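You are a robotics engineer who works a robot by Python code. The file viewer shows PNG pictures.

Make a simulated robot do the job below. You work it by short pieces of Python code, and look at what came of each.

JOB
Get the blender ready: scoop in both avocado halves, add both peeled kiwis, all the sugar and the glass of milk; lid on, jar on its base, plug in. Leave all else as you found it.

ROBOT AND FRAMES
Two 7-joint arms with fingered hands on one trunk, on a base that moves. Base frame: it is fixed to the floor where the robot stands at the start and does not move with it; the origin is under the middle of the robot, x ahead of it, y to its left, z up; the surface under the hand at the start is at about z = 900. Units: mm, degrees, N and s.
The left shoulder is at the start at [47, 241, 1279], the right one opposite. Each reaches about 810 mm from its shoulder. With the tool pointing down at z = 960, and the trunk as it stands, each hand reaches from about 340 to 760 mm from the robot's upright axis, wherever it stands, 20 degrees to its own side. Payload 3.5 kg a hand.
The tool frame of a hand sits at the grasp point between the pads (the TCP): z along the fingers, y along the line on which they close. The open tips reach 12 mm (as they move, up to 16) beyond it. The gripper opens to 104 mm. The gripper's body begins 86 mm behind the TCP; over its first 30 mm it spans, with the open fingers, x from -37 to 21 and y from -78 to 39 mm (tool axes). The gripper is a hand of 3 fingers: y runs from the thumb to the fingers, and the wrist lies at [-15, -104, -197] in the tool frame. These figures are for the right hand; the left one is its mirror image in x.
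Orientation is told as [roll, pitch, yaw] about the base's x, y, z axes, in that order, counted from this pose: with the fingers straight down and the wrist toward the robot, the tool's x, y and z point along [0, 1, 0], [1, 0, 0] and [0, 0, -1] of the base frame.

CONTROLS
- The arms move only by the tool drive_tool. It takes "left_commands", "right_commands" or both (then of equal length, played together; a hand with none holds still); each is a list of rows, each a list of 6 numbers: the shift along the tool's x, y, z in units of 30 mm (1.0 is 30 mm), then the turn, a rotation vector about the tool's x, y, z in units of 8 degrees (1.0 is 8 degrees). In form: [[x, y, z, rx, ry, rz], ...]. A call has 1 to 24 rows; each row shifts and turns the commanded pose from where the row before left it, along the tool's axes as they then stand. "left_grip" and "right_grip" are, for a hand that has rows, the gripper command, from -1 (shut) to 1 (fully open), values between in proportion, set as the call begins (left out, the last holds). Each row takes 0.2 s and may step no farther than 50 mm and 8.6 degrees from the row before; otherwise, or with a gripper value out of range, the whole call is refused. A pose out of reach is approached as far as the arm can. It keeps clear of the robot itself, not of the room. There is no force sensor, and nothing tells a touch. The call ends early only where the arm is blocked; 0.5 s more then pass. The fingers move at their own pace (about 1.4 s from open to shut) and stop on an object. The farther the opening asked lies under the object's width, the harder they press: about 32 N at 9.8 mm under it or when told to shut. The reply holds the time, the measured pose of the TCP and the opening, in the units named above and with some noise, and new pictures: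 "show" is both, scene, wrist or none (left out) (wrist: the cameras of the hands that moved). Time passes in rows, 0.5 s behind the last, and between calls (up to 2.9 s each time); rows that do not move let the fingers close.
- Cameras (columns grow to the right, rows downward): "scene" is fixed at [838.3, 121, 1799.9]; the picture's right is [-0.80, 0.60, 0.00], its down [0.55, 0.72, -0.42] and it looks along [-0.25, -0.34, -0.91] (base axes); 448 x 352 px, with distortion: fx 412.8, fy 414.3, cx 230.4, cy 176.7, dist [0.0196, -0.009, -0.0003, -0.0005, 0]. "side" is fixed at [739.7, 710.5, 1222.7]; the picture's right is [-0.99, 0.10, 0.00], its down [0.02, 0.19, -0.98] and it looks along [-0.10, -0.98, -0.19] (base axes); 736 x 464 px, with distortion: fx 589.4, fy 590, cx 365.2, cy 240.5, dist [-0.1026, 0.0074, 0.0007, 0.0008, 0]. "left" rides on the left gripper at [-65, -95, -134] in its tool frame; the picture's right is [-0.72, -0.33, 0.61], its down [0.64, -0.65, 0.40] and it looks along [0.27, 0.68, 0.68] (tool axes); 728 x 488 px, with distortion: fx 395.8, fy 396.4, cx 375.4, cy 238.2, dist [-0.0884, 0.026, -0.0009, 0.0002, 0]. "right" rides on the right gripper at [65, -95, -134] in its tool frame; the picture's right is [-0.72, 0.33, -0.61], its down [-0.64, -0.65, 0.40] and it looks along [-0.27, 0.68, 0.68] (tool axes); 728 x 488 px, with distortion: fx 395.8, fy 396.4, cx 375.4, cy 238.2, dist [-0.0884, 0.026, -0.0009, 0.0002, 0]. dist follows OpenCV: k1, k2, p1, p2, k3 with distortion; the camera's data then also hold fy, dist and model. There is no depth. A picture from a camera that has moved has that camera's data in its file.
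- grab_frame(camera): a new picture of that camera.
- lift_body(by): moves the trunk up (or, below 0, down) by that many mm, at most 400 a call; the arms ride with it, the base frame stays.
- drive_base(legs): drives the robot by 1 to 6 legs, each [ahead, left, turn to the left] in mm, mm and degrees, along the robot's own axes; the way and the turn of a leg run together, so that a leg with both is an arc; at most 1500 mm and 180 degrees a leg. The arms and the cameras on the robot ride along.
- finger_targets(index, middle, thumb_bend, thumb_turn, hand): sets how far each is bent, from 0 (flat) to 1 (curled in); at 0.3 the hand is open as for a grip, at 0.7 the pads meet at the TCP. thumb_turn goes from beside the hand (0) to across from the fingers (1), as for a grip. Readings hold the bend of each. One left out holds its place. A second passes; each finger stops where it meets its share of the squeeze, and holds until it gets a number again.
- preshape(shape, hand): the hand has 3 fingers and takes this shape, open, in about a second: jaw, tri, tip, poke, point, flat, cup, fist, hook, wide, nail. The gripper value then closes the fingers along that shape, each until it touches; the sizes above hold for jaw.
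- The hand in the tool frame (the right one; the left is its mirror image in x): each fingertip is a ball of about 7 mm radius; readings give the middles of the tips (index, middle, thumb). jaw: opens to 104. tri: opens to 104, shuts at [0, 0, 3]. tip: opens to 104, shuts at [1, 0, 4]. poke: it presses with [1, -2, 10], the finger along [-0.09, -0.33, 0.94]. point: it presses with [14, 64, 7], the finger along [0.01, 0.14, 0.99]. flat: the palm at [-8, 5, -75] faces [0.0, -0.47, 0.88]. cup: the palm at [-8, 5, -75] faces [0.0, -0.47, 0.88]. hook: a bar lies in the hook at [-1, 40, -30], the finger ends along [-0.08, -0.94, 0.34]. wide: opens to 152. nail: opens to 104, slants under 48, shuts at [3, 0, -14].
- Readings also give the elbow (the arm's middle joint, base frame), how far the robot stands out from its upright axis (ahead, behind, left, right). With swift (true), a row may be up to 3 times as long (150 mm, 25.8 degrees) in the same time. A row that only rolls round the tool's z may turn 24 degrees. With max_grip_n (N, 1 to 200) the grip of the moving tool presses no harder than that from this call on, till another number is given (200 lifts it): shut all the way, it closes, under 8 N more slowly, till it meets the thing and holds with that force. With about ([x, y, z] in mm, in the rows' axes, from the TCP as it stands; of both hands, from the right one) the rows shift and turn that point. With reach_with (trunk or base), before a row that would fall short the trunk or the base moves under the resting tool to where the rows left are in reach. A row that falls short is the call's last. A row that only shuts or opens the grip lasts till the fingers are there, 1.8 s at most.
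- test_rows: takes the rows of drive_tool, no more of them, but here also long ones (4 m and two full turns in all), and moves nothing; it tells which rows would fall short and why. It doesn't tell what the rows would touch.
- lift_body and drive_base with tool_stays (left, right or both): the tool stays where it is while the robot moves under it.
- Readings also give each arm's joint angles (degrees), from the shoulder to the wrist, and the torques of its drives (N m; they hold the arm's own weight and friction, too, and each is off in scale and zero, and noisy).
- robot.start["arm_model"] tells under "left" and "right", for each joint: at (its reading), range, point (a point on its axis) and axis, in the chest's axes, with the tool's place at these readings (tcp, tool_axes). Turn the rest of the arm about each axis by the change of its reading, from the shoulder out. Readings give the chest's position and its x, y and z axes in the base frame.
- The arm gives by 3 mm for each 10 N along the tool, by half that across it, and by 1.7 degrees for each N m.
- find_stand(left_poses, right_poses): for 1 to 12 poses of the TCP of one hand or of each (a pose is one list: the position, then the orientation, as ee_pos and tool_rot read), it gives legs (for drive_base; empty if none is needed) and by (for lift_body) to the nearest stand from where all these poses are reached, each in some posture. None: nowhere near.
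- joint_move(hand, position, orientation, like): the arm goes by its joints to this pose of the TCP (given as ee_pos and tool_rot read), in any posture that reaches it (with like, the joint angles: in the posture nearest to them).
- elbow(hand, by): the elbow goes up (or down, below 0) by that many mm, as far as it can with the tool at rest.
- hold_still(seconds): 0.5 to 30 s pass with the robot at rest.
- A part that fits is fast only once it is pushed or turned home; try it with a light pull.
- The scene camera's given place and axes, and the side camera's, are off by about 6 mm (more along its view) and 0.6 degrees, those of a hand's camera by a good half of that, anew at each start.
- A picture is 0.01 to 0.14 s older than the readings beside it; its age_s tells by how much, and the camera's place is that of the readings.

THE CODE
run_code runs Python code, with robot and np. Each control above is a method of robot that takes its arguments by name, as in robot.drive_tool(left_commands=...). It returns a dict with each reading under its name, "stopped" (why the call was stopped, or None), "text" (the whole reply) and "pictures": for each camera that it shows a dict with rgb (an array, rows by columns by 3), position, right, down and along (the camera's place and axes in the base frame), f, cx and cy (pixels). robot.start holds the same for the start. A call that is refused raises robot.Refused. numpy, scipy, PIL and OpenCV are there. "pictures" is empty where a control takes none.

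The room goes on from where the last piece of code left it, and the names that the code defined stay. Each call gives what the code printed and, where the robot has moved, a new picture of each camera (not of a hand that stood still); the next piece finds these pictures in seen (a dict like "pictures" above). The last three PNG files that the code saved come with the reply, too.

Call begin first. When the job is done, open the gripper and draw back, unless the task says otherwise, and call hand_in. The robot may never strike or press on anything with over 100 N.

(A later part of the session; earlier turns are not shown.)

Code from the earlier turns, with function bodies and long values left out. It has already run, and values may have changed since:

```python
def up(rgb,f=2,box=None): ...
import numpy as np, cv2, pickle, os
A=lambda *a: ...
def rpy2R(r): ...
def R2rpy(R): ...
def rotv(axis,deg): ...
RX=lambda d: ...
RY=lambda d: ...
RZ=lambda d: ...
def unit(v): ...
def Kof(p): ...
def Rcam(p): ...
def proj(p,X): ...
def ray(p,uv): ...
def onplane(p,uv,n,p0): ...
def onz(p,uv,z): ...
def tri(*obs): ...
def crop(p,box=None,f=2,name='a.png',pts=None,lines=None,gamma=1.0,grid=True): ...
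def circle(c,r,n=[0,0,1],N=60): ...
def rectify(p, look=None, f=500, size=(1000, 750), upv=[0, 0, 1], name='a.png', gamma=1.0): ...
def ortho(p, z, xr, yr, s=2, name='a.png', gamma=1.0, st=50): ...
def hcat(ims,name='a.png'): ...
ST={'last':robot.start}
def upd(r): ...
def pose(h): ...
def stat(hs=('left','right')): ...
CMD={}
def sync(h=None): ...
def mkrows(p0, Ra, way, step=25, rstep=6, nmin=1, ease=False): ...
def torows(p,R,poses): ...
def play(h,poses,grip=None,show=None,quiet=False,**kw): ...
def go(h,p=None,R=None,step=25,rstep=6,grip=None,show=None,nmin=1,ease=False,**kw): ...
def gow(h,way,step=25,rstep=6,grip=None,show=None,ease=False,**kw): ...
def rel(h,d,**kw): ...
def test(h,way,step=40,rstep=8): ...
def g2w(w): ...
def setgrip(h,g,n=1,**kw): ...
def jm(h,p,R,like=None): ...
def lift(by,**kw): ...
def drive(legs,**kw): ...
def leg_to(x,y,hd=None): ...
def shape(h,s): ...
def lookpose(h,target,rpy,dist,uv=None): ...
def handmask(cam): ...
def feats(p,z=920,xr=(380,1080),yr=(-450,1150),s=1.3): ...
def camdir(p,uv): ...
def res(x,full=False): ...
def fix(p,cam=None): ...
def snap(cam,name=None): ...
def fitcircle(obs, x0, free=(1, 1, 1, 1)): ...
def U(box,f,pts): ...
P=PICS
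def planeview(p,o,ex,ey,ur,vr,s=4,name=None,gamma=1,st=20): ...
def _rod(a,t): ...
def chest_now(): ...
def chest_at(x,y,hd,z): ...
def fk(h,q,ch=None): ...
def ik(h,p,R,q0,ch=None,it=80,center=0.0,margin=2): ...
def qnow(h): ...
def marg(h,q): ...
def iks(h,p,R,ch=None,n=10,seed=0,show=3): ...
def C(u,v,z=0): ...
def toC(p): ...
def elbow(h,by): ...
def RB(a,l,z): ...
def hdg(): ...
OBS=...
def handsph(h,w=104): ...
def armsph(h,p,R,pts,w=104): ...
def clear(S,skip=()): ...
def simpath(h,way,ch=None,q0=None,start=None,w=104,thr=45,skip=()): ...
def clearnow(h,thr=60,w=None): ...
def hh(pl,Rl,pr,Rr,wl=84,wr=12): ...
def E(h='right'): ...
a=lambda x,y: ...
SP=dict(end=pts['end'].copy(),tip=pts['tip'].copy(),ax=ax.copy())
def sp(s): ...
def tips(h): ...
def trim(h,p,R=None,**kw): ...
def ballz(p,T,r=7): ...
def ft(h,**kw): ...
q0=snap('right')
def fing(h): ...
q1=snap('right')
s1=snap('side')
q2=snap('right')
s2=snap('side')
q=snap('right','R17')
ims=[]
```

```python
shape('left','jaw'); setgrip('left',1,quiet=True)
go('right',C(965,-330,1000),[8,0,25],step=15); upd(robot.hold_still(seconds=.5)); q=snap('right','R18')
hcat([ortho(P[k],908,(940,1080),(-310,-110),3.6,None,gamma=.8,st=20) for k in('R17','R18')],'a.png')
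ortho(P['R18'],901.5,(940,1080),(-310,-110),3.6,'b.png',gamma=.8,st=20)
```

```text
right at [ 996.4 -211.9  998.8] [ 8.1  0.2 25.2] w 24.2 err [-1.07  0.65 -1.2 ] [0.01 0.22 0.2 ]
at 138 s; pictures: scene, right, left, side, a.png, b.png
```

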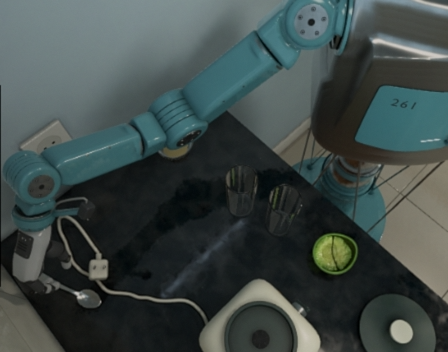

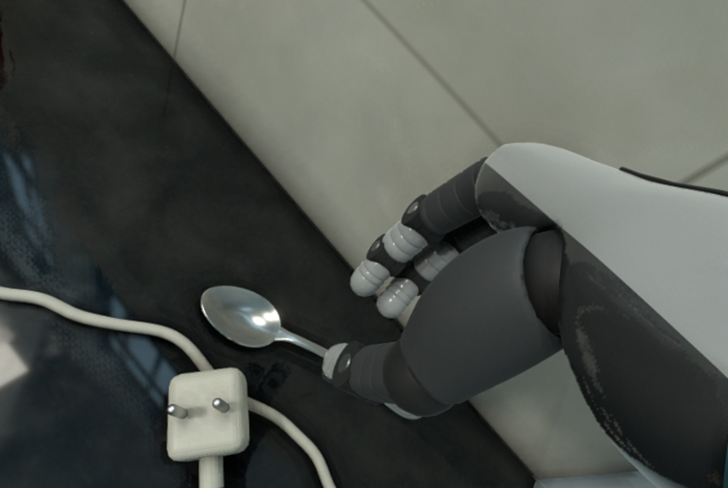

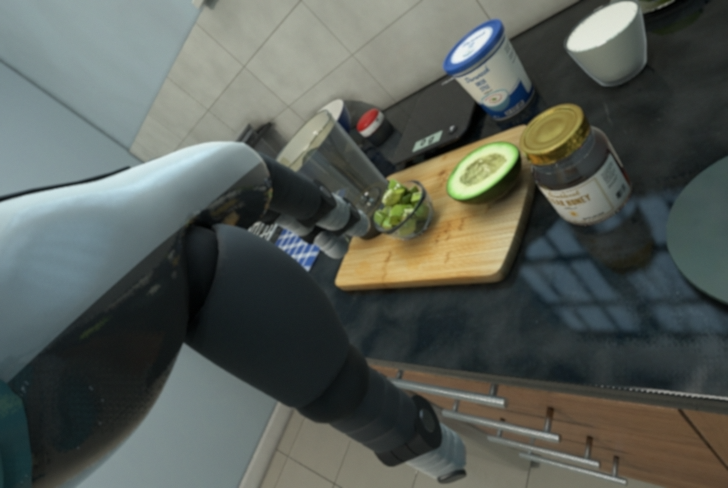

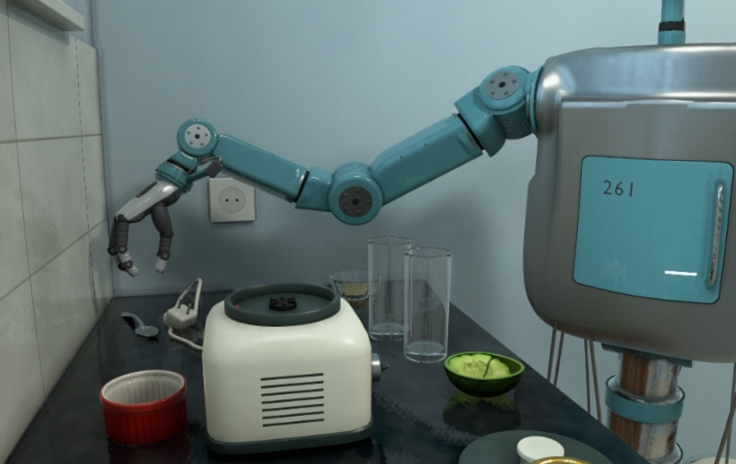

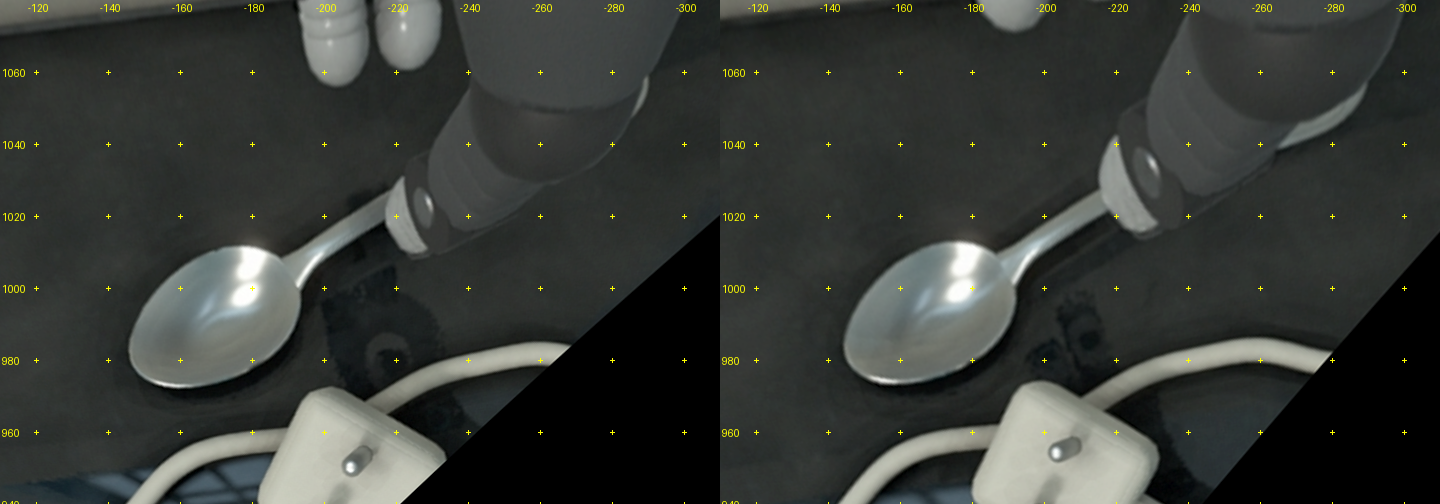

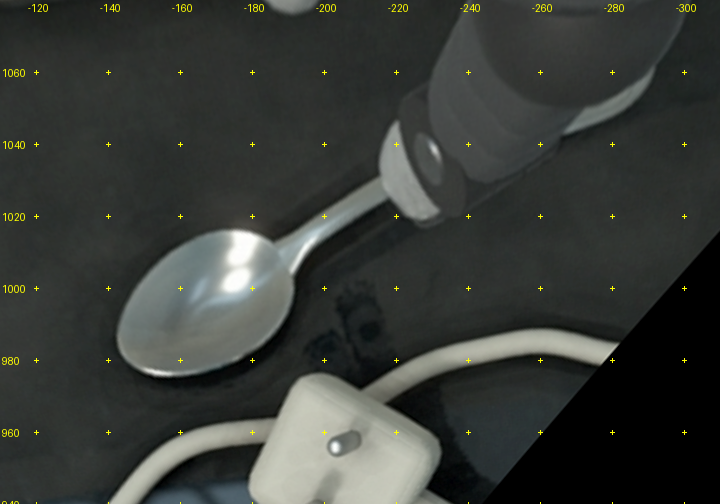

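```python
SP['end']=A(1061,-293,901.1); SP['tip']=A(979,-146,907.6); SP['ax']=unit((SP['tip']-SP['end'])*A(1,1,0))
Rg=rpy2R([0,0,29.2]); c=sp(96); c[2]=912.8
tgt=c-Rg@A(-2,0,3.5); print(tgt)
go('right',tgt+A(0,0,20),Rg,step=12,grip=g2w(20)); go('right',tgt,Rg,step=6); trim('right',tgt,nmin=2); print(tips('right'))
q0=snap('right'); s0=snap('side')
setgrip('right',-1,n=1,max_grip_n=4); upd(robot.hold_still(seconds=1)); fing('right')
q1=snap('right'); s1=snap('side')
rel('right',[0,0,10],step=3); fing('right'); q2=snap('right'); s2=snap('side')
hcat([crop(q,(180,180,520,440),1.5,None,gamma=.8) for q in(q0,q1,q2)],'a.png')
hcat([crop(s,(100,260,190,360),5.5,None,gamma=.8) for s in(s0,s1,s2)],'b.png')
```

```text
[1013.26 -207.42  916.3 ]
right at [1013.2 -207.8  935.8] [ 0.  -0.2 29. ] w 19.5 err [-0.06 -0.38 -0.5 ] [ 0.1  -0.17 -0.2 ]
right at [1014.3 -209.5  915.5] [ 0.1 -0.2 29. ] w 19.5 err [ 1.04 -2.08 -0.8 ] [ 0.18 -0.13 -0.2 ]
right at [1013.  -205.8  916.4] [ 0.  -0.2 29. ] w 19.5 err [ 0.79 -0.47 -0.7 ] [ 0.1  -0.17 -0.2 ]
[[1023.7  -192.9   912.45]
 [1033.09 -207.36  912.06]
 [ 998.3  -213.49  913.64]]
right at [1013.  -206.   916.3] [ 0.  -0.2 29. ] w 0.3 err [ 0.79 -0.67 -0.8 ] [ 0.1  -0.17 -0.2 ]
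right [[6.0, 5.1, 3.2], [-10.2, 5.2, 3.1], [0.0, -5.7, 2.1]] [0.71, 0.71, 0.72, 1.0] 1.8 jaw
right at [1012.9 -205.8  926.3] [ 0.  -0.2 29. ] w 1.8 err [ 0.69 -0.47 -0.8 ] [ 0.1  -0.17 -0.2 ]
right [[6.0, 5.1, 3.2], [-10.2, 5.2, 3.1], [0.0, -5.7, 2.1]] [0.71, 0.71, 0.72, 1.0] 1.8 jaw
at 145 s; pictures: scene, right, side, a.png, b.png
```

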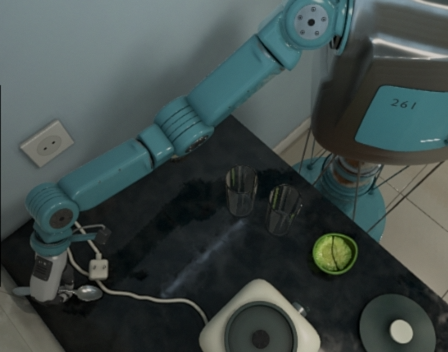

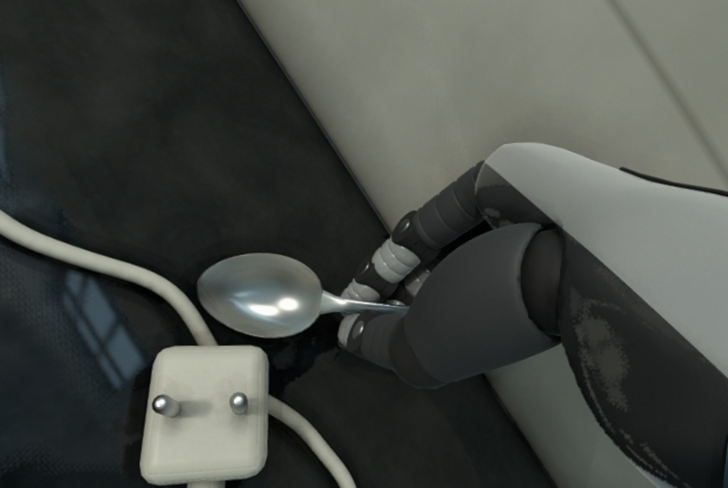

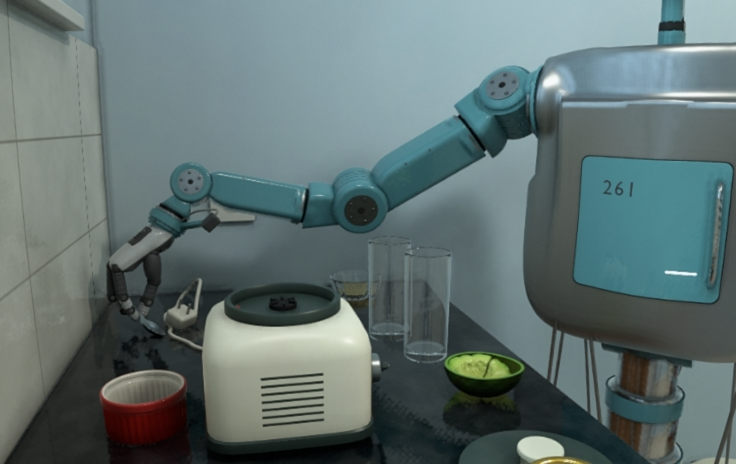

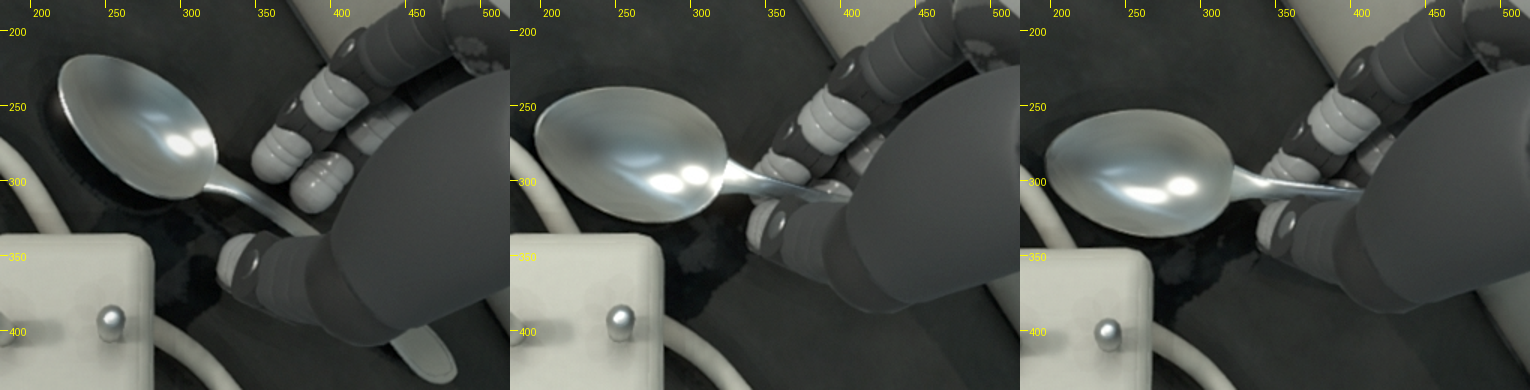

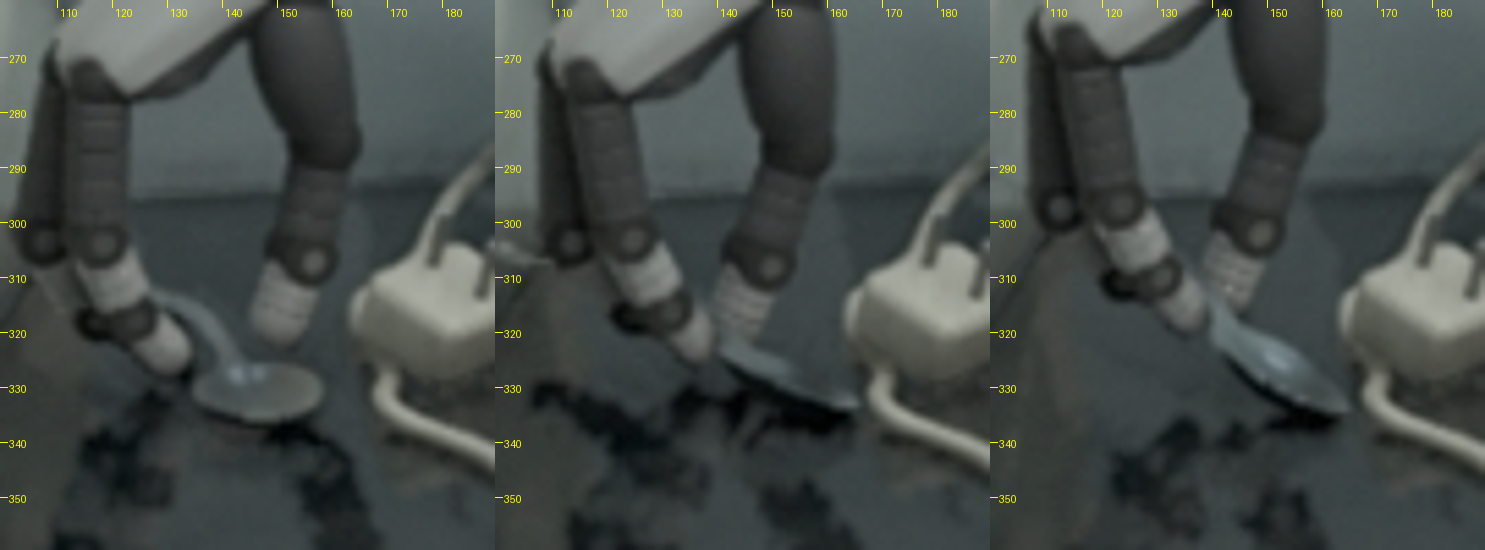

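```python
qs=[];ss=[]
for d in ([-2,0,8],[-2,0,8]):
    rel('right',d,step=3); qs.append(snap('right')); ss.append(snap('side'))
hcat([crop(q,(180,180,520,440),2,None,gamma=.8) for q in qs],'a.png')
hcat([crop(s,(80,250,190,360),6,None,gamma=.8) for s in ss],'b.png')
crop(snap('scene'),(0,230,130,330),7,'c.png',gamma=.8)
```

```text
right at [1010.5 -206.7  934.7] [ 0.  -0.3 29. ] w 1.8 err [ 0.29 -1.37 -0.4 ] [ 0.15 -0.26 -0.2 ]
right at [1009.2 -207.4  941.1] [ 0.  -0.2 29. ] w 1.8 err [ 0.99 -2.07 -2.  ] [ 0.1  -0.17 -0.2 ]
at 146 s; pictures: scene, right, side, a.png, b.png, c.png
```

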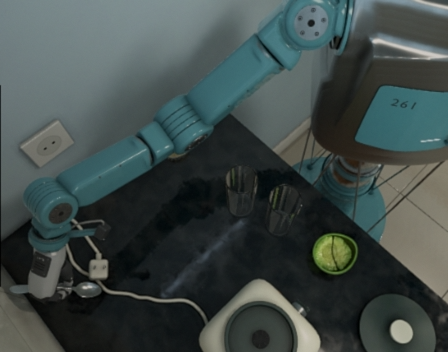

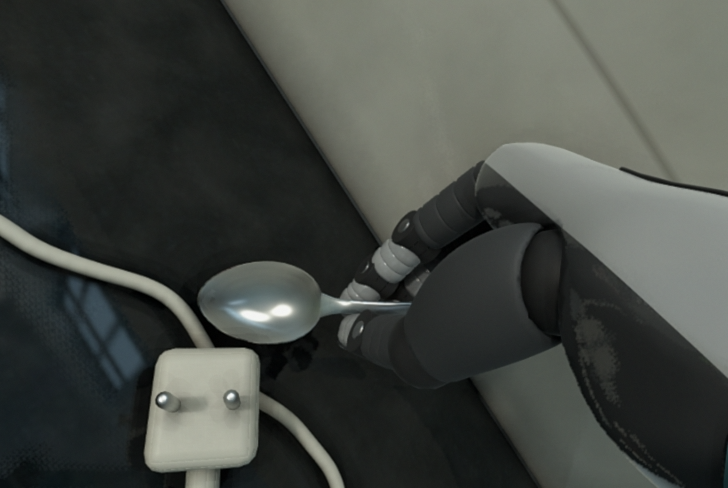

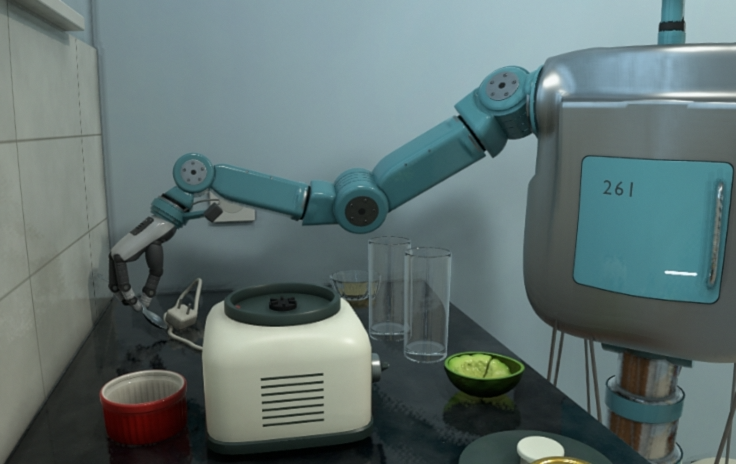

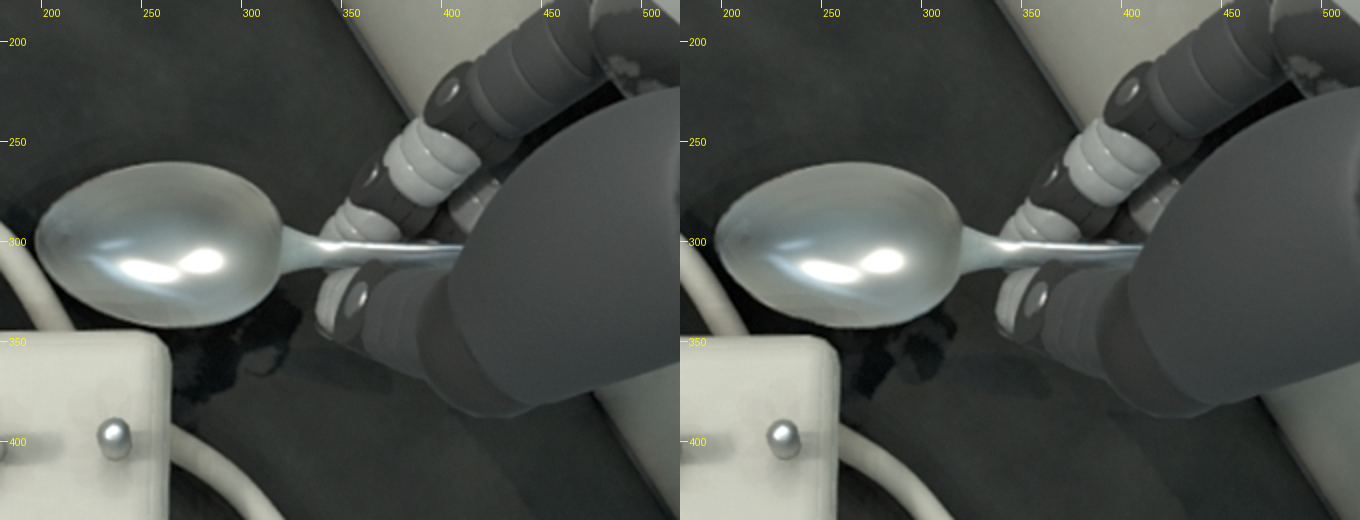

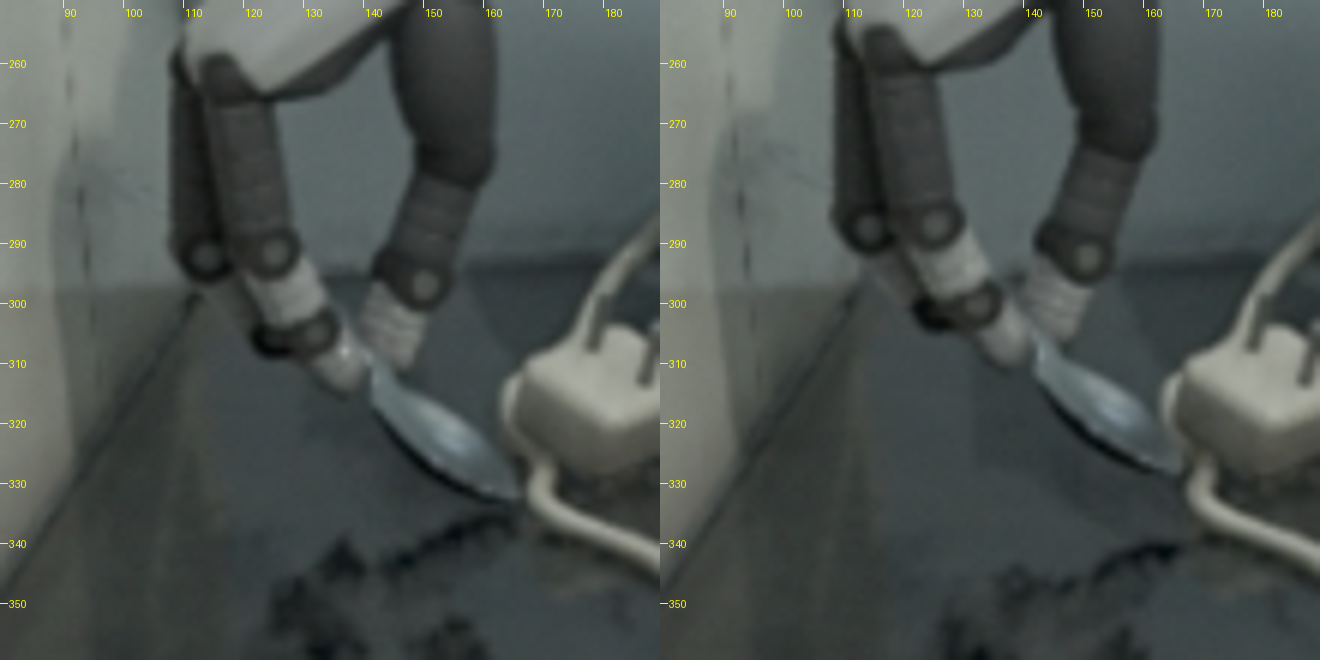

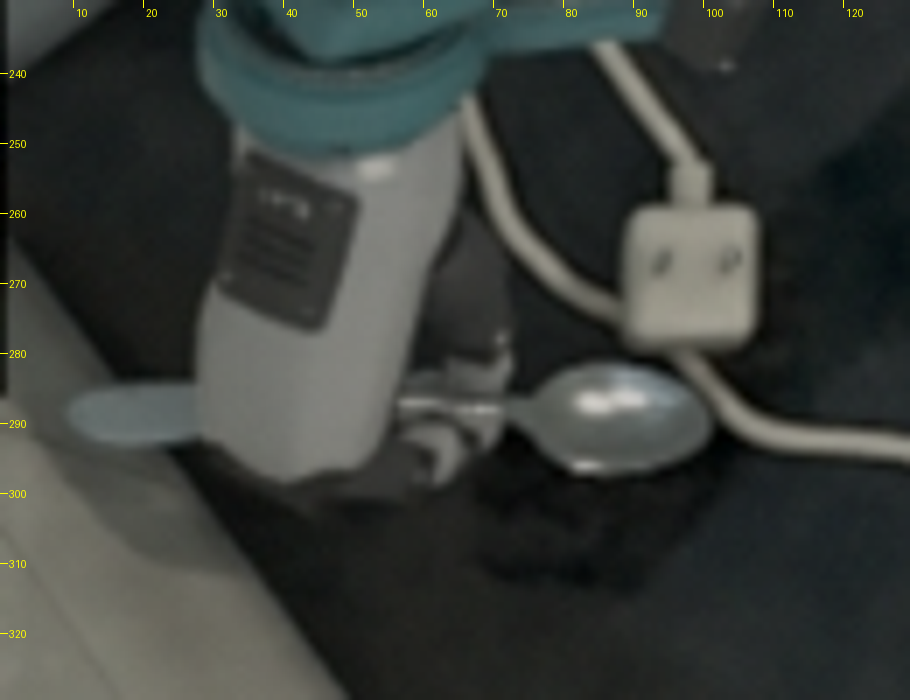

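```python
rel('right',[-12,0,70],step=6); E()
qa=snap('right')
simpath('right',[(C(830,-300,1010),None)],w=5)
go('right',C(900,-310,1012),None,step=10); E()
lift(50,tool_stays='right'); E()
go('right',C(800,-300,1012),None,step=10); E(); clearnow('right')
qb=snap('right','R19'); s=snap('side','SD3'); c=snap('scene','SC3')
hcat([crop(q,(180,180,520,440),2,None,gamma=.8) for q in (qa,qb)],'a.png')
```

```text
right at [ 996.2 -204.9 1012.5] [ 0.  -0.2 29. ] w 1.8 err [-0.01  0.43 -0.6 ] [ 0.1  -0.17 -0.2 ]
   elbow C [ 615.11 -372.93 1105.3 ] q [37.9, 45.5, 27.4, 67.1, 31.5, -82.9, -18.9]
sim right err 0.0 minmarg 15 q [  14.   33.   41.  110.   33. -100.   -6.] elbC [ 532. -388. 1023.] {'sugar': (34, 'fore0.0')}
right at [ 929.5 -201.7 1010.3] [ 0.2  0.4 29.4] w 1.8 err [-1.05 -1.26 -1.7 ] [-0.02  0.45  0.2 ]
   elbow C [ 572.66 -385.05 1058.  ] q [23.8, 40.1, 35.4, 90.1, 32.5, -92.4, -11.9]
   elbow C [ 558.75 -380.96 1090.9 ] q [20.4, 36.1, 34.8, 85.5, 30.0, -84.5, -14.5]
right at [ 831.1 -203.8 1011.5] [ 0.1  0.1 29.2] w 1.7 err [ 1.03 -1.36 -0.5 ] [-0.  -0.  -0.1]
   elbow C [ 485.53 -391.   1048.9 ] q [5.4, 26.6, 41.7, 113.1, 30.2, -93.9, -7.7]
right clear {}
at 155 s; pictures: scene, right, left, side, a.png
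```

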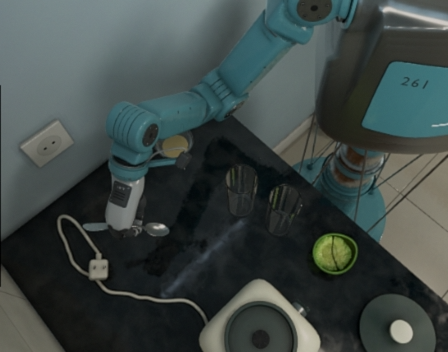

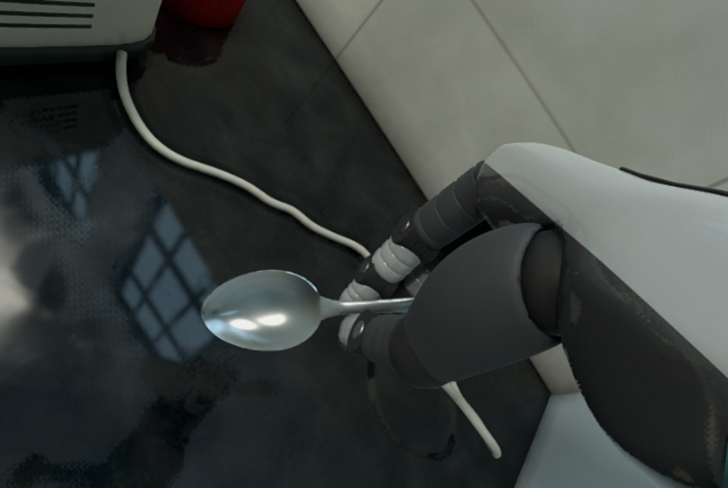

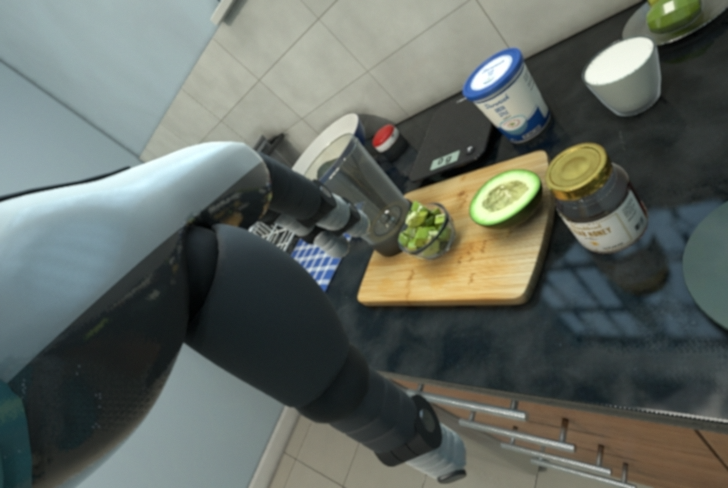

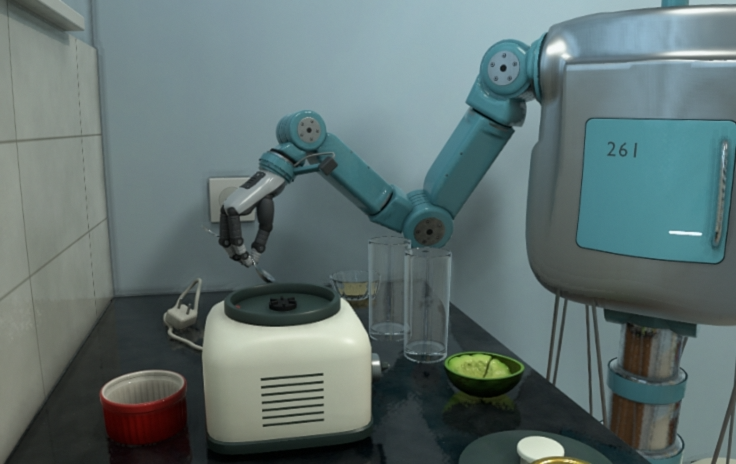

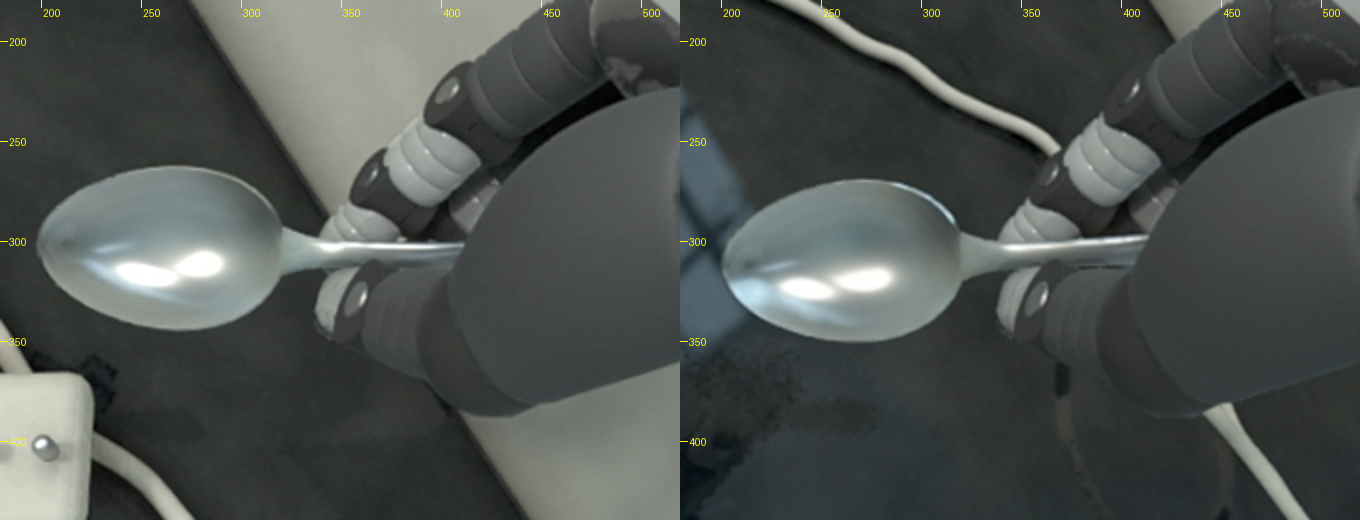

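```python
way=[(C(790,-275,975),[10,0,-15]),(C(790,-275,918),[0,0,-15])]
simpath('right',way,w=5)
go('right',*way[0],step=10,rstep=4); E(); qa=snap('right')
clearnow('right')
go('right',C(790,-275,940),[5,0,-15],step=6); qb=snap('right')
go('right',*way[1],step=4); qc=snap('right')
hcat([crop(q,(160,180,520,440),1.4,None,gamma=.8) for q in (qa,qb,qc)],'a.png')
```

```text
sim right err 0.0 minmarg 22 q [  8.   7.  31. 110. -16. -85.  30.] elbC [ 432. -303. 1015.] {'counter': (0, 'hand8'), 'glass1': (-16, 'fore0.6')}
right at [ 819.1 -179.8  975.2] [ 10.   -0.1 -15. ] w 1.7 err [ 1.94 -0.99  0.2 ] [-0.03 -0.1  -0.  ]
   elbow C [ 440.65 -328.6  1019.7 ] q [6.7, 11.7, 34.4, 118.8, -2.9, -91.4, 32.7]
right clear {'counter': (57, 'hand8'), 'glass1': (29, 'fore0.6')}
right at [ 817.5 -180.1  940.4] [  4.8  -0.1 -14.9] w 1.7 err [ 0.34 -1.29  0.4 ] [-0.22 -0.05  0.1 ]
right at [ 818.4 -178.4  918.8] [  0.   -0.1 -15. ] w 0.5 err [1.24 0.41 0.8 ] [-0.03 -0.1   0.  ]
at 161 s; pictures: scene, right, side, a.png
```

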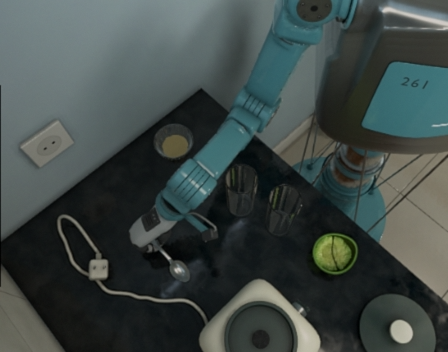

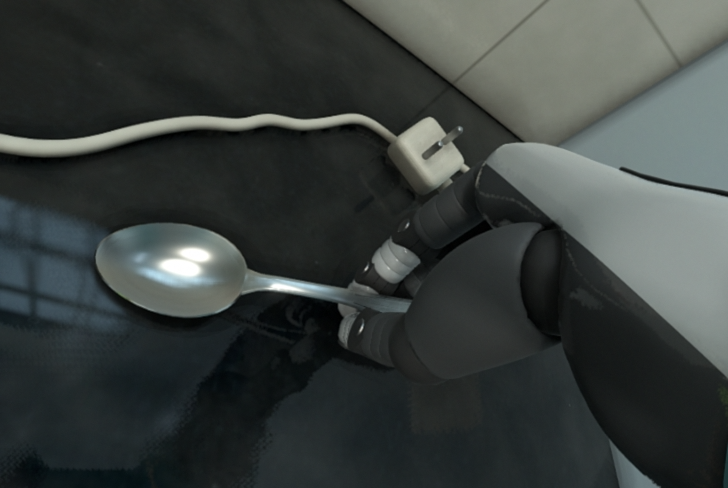

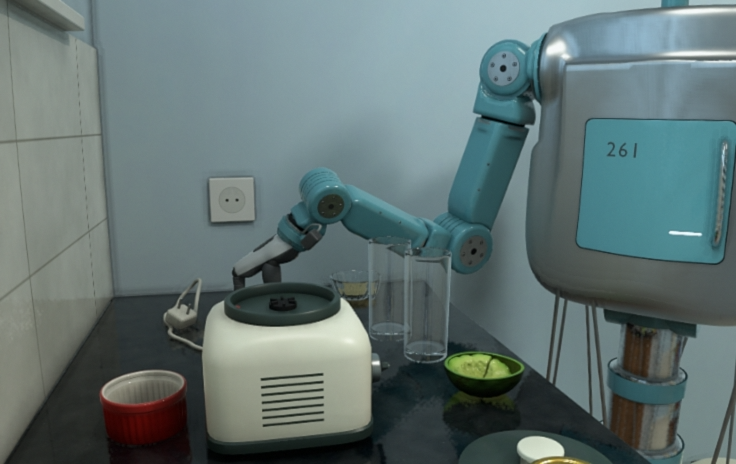

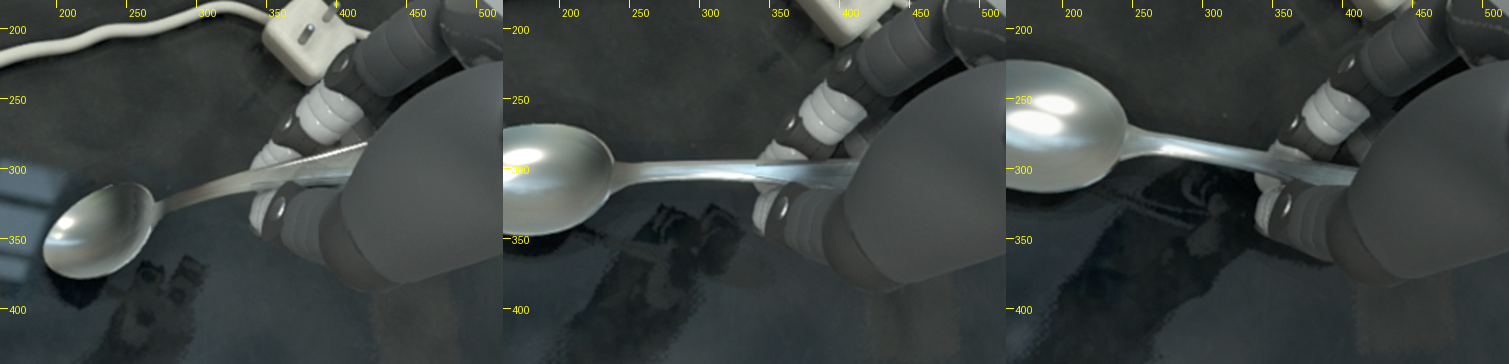

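```python
E(); clearnow('right')
setgrip('right',g2w(12),n=2); setgrip('right',g2w(34),n=2)
rel('right',[0,-10,100],step=12); E(); clearnow('right')
upd(robot.hold_still(seconds=.5)); q=snap('right','R20'); c=snap('scene','SC4'); s=snap('side','SD4')
hcat([crop(P['SC0'],(200,150,330,250),5,None,gamma=.6),crop(c,(200,150,330,250),5,None,gamma=.6)],'a.png')
hcat([crop(P['SD0'],(320,220,470,380),4,None),crop(s,(320,220,470,380),4,None)],'b.png')
ortho(q,908,(740,900),(-280,-50),4,'c.png',gamma=.8,st=20)
```

```text
elbow C [ 437.07 -329.08 1016.6 ] q [5.3, 12.3, 26.4, 109.3, -12.0, -86.7, 36.1]
right clear {'counter': (1, 'hand8'), 'glass1': (-7, 'fore0.6')}
right at [ 818.4 -178.4  918.8] [  0.1  -0.1 -14.9] w 10.8 err [1.24 0.41 0.8 ] [ 0.07 -0.12  0.1 ]
right at [ 818.4 -178.4  918.9] [  0.1  -0.1 -14.9] w 33.1 err [1.24 0.41 0.9 ] [ 0.07 -0.12  0.1 ]
right at [ 819.2 -190.3 1017.6] [  0.1  -0.1 -14.9] w 33.1 err [ 2.04 -1.49 -0.4 ] [ 0.07 -0.12  0.1 ]
   elbow C [ 482.71 -333.15 1036.8 ] q [12.4, 18.8, 28.4, 119.8, -8.6, -105.3, 30.2]
right clear {'glass1': (32, 'fore0.4')}
at 166 s; pictures: scene, right, side, a.png, b.png, c.png
```

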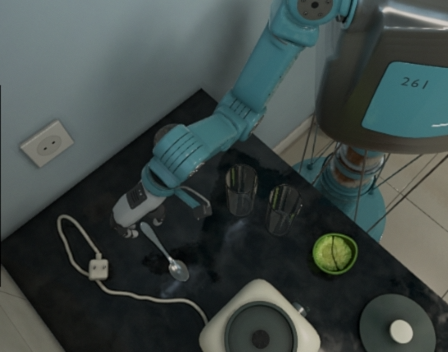

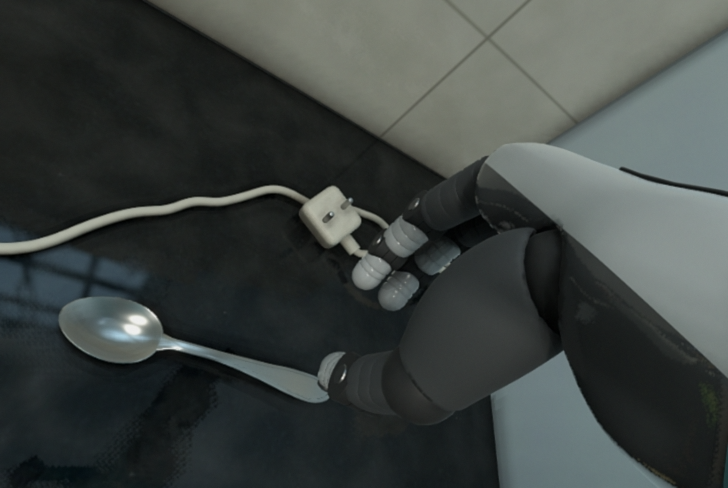

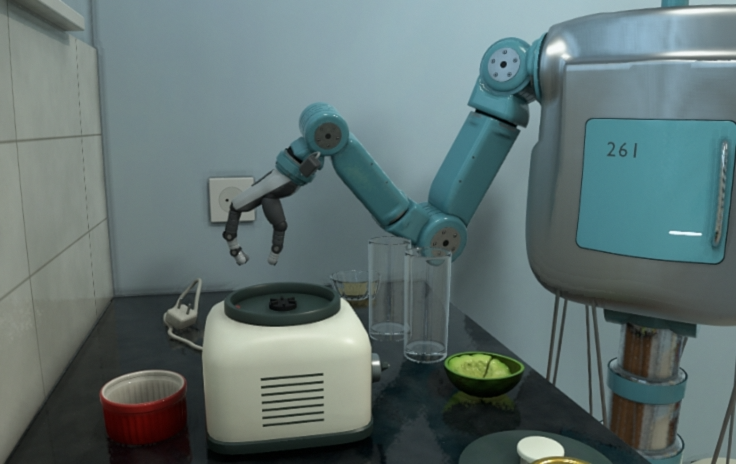

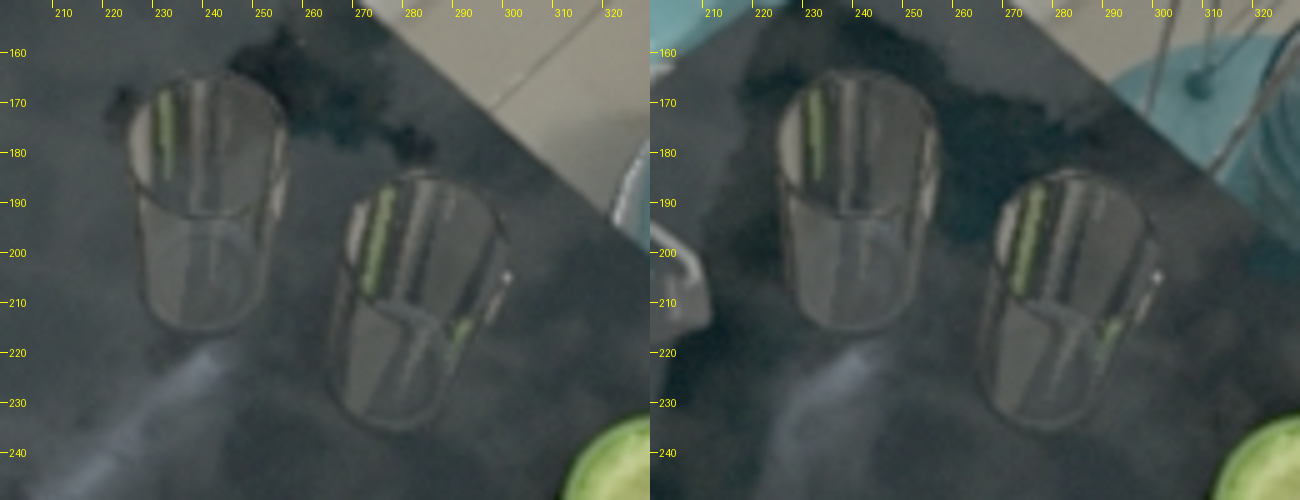

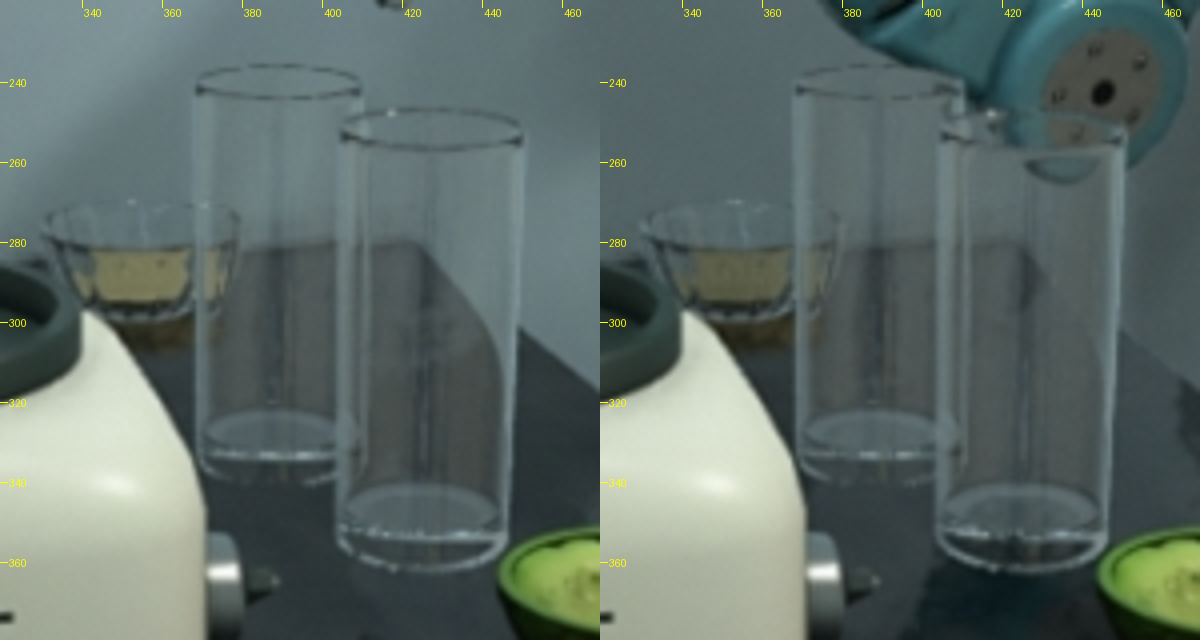

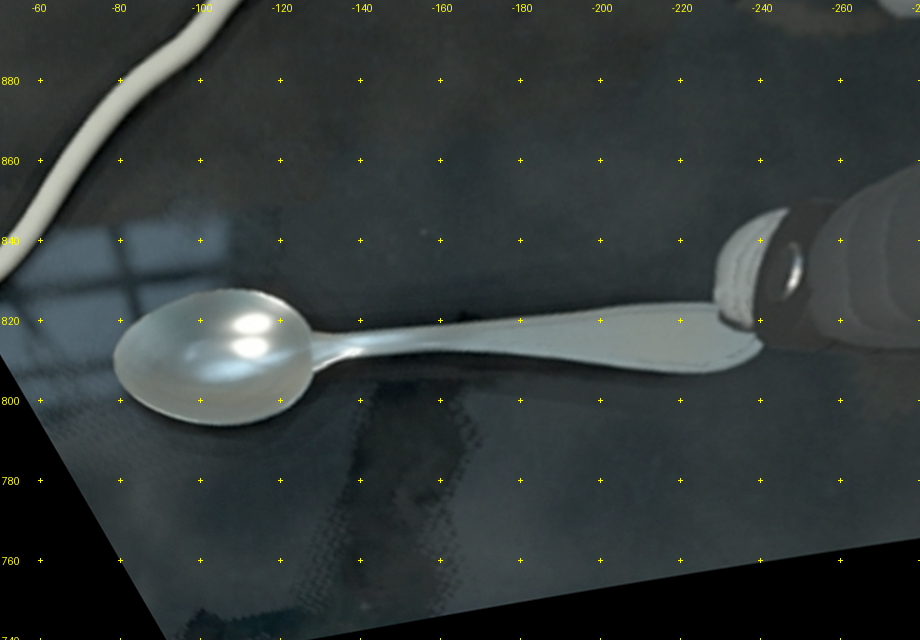

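```python
def safe(h,way,thr=15,skip=(),w=104,**kw):
    way=[(x[0],rpy2R(x[1]) if (x[1] is not None and np.ndim(x[1])==1) else x[1]) for x in way]
    q=qnow(h); best={}; worst=0
    for p,R in mkrows(*CMD[h],way,25,6):
        q,e=ik(h,p,R,q,None,it=30,margin=0); worst=max(worst,e); pts=fk(h,q)[2]
        for k,v in clear(armsph(h,p,R,pts,w),skip).items():
            if k not in best or v[0]<best[k][0]: best[k]=v
    bad={k:v for k,v in best.items() if v[0]<thr}
    if bad or worst>3: raise RuntimeError('unsafe %s ikerr %.1f q %s'%(bad,worst,np.round(q)))
    return gow(h,way,**kw)
OBS['glass1']=(612,-141,35,1042); OBS['glass2']=(567,-50,35,1042)
lift(130); E()
safe('right',[(C(600,-150,1230),[0,-15,40])],w=33); E()
stat()
Rl=rpy2R([0,0,2]); pl=A(811,-106,911)
for (x,y,hd,z) in [(150,20,-25,1280),(150,40,-20,1260),(160,0,-15,1260),(160,40,-30,1300)]:
    ch=chest_at(x,y,hd,z); print(x,y,hd,z,toC(A(x,y,0)))
    out=iks('left',pl+A(0,0,150),Rl,ch,n=3,show=0)
    if out: simpath('left',[(pl,Rl)],ch=ch,q0=out[0][1],start=(pl+A(0,0,150),Rl),w=45)
```

```text
elbow C [ 476.79 -286.81 1164.  ] q [17.3, 10.5, 32.1, 116.5, -17.8, -101.9, 20.5]
Traceback (most recent call last):
  File "code44", line 14, in <module>
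    safe('right',[(C(600,-150,1230),[0,-15,40])],w=33); E()
    ~~~~^^^^^^^^^^^^^^^^^^^^^^^^^^^^^^^^^^^^^^^^^^^^^^
  File "code44", line 10, in safe
    if bad or worst>3: raise RuntimeError('unsafe %s ikerr %.1f q %s'%(bad,worst,np.round(q)))
                       ^^^^^^^^^^^^^^^^^^^^^^^^^^^^^^^^^^^^^^^^^^^^^^^^^^^^^^^^^^^^^^^^^^^^^^^
RuntimeError: unsafe {} ikerr 73.4 q [  32.  -23.   35.  144.  -17. -115.  -43.]
at 168 s; pictures: scene, right, left, side
```

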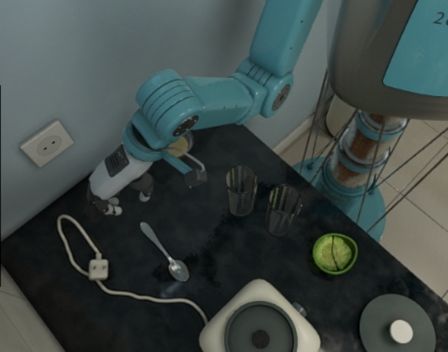

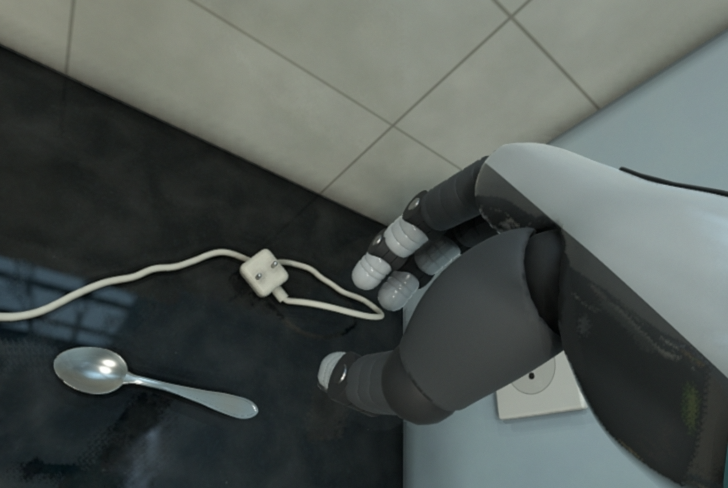

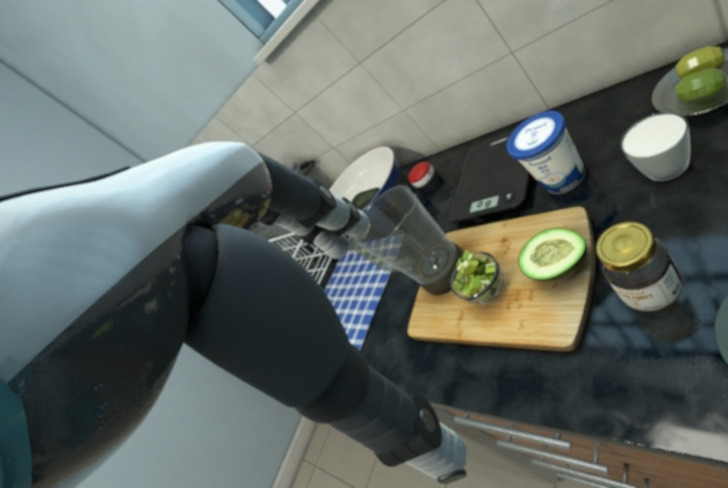

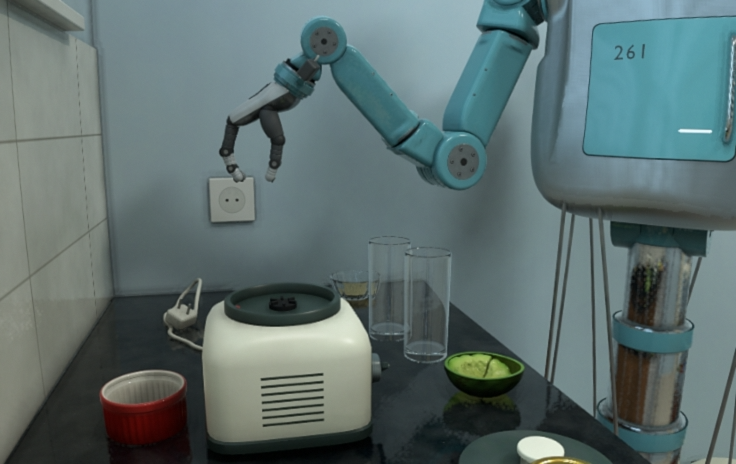

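```python
snap('right','R21')
safe('right',[(RB(500,-150,1280),[0,-25,hdg()+5])],w=33); E()
stat()
Rl=rpy2R([0,0,2]); pl=A(811,-106,911)
for (x,y,hd,z) in [(150,20,-25,1280),(150,40,-20,1260),(160,0,-15,1260),(160,40,-30,1300)]:
    ch=chest_at(x,y,hd,z); print(x,y,hd,z,toC(A(x,y,0)))
    out=iks('left',pl+A(0,0,150),Rl,ch,n=3,show=0)
    if out: simpath('left',[(pl,Rl)],ch=ch,q0=out[0][1],start=(pl+A(0,0,150),Rl),w=45)
print(ST['last']['stands out'])
```

```text
right at [ 629.3  149.  1282.3] [  0.2 -25.1  53.5] w 33.1 err [-2.73 -0.51  2.3 ] [0.19 0.09 0.18]
   elbow C [ 507.91 -233.24 1192.  ] q [29.9, 11.3, -20.0, 128.7, 2.5, -92.4, 20.5]
left [350.5, 361.8, 1284.9] [-0.1, -14.9, 47.8] w 99.4 q [34.5, 17.4, -15.5, 130.8, 11.8, -107.7, 24.0] elb [85.9, 249.8, 1214.9]
right [629.3, 149.0, 1282.3] [0.2, -25.1, 53.5] w 33.1 q [29.9, 11.3, -20.0, 128.7, 2.5, -92.4, 20.5] elb [532.1, -171.0, 1192.0]
t 172.2 base [187.9, -124.8, 48.4] chest [189.9, -119.0, 1438.9]
150 20 -25 1280 [151.31   1.97   0.  ]
sim left err 0.0 minmarg 26 q [ 62.  11. -59.  54.  17. -73.  68.] elbC [ 560.   69. 1131.] {'counter': (-7, 'hand8')}
150 40 -20 1260 [153.7   21.82   0.  ]
sim left err 0.0 minmarg 22 q [ 70.  -1. -63.  40.  20. -69.  66.] elbC [ 544.   59. 1140.] {'counter': (-7, 'hand8')}
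160 0 -15 1260 [158.86 -19.08   0.  ]
sim left err 0.0 minmarg 24 q [ 68.   1. -65.  48.  21. -70.  65.] elbC [ 545.   60. 1133.] {'counter': (-7, 'hand8'), 'glass2': (43, 'fore0.6')}
160 40 -30 1300 [163.63  20.63   0.  ]
sim left err 0.0 minmarg 24 q [ 58.  14. -57.  58.  15. -74.  71.] elbC [ 577.   76. 1137.] {'counter': (-7, 'hand8'), 'base': (42, 'fore0.6')}
[543.0, 240.0, 387.0, 352.0]
at 172 s; pictures: scene, right, side
```

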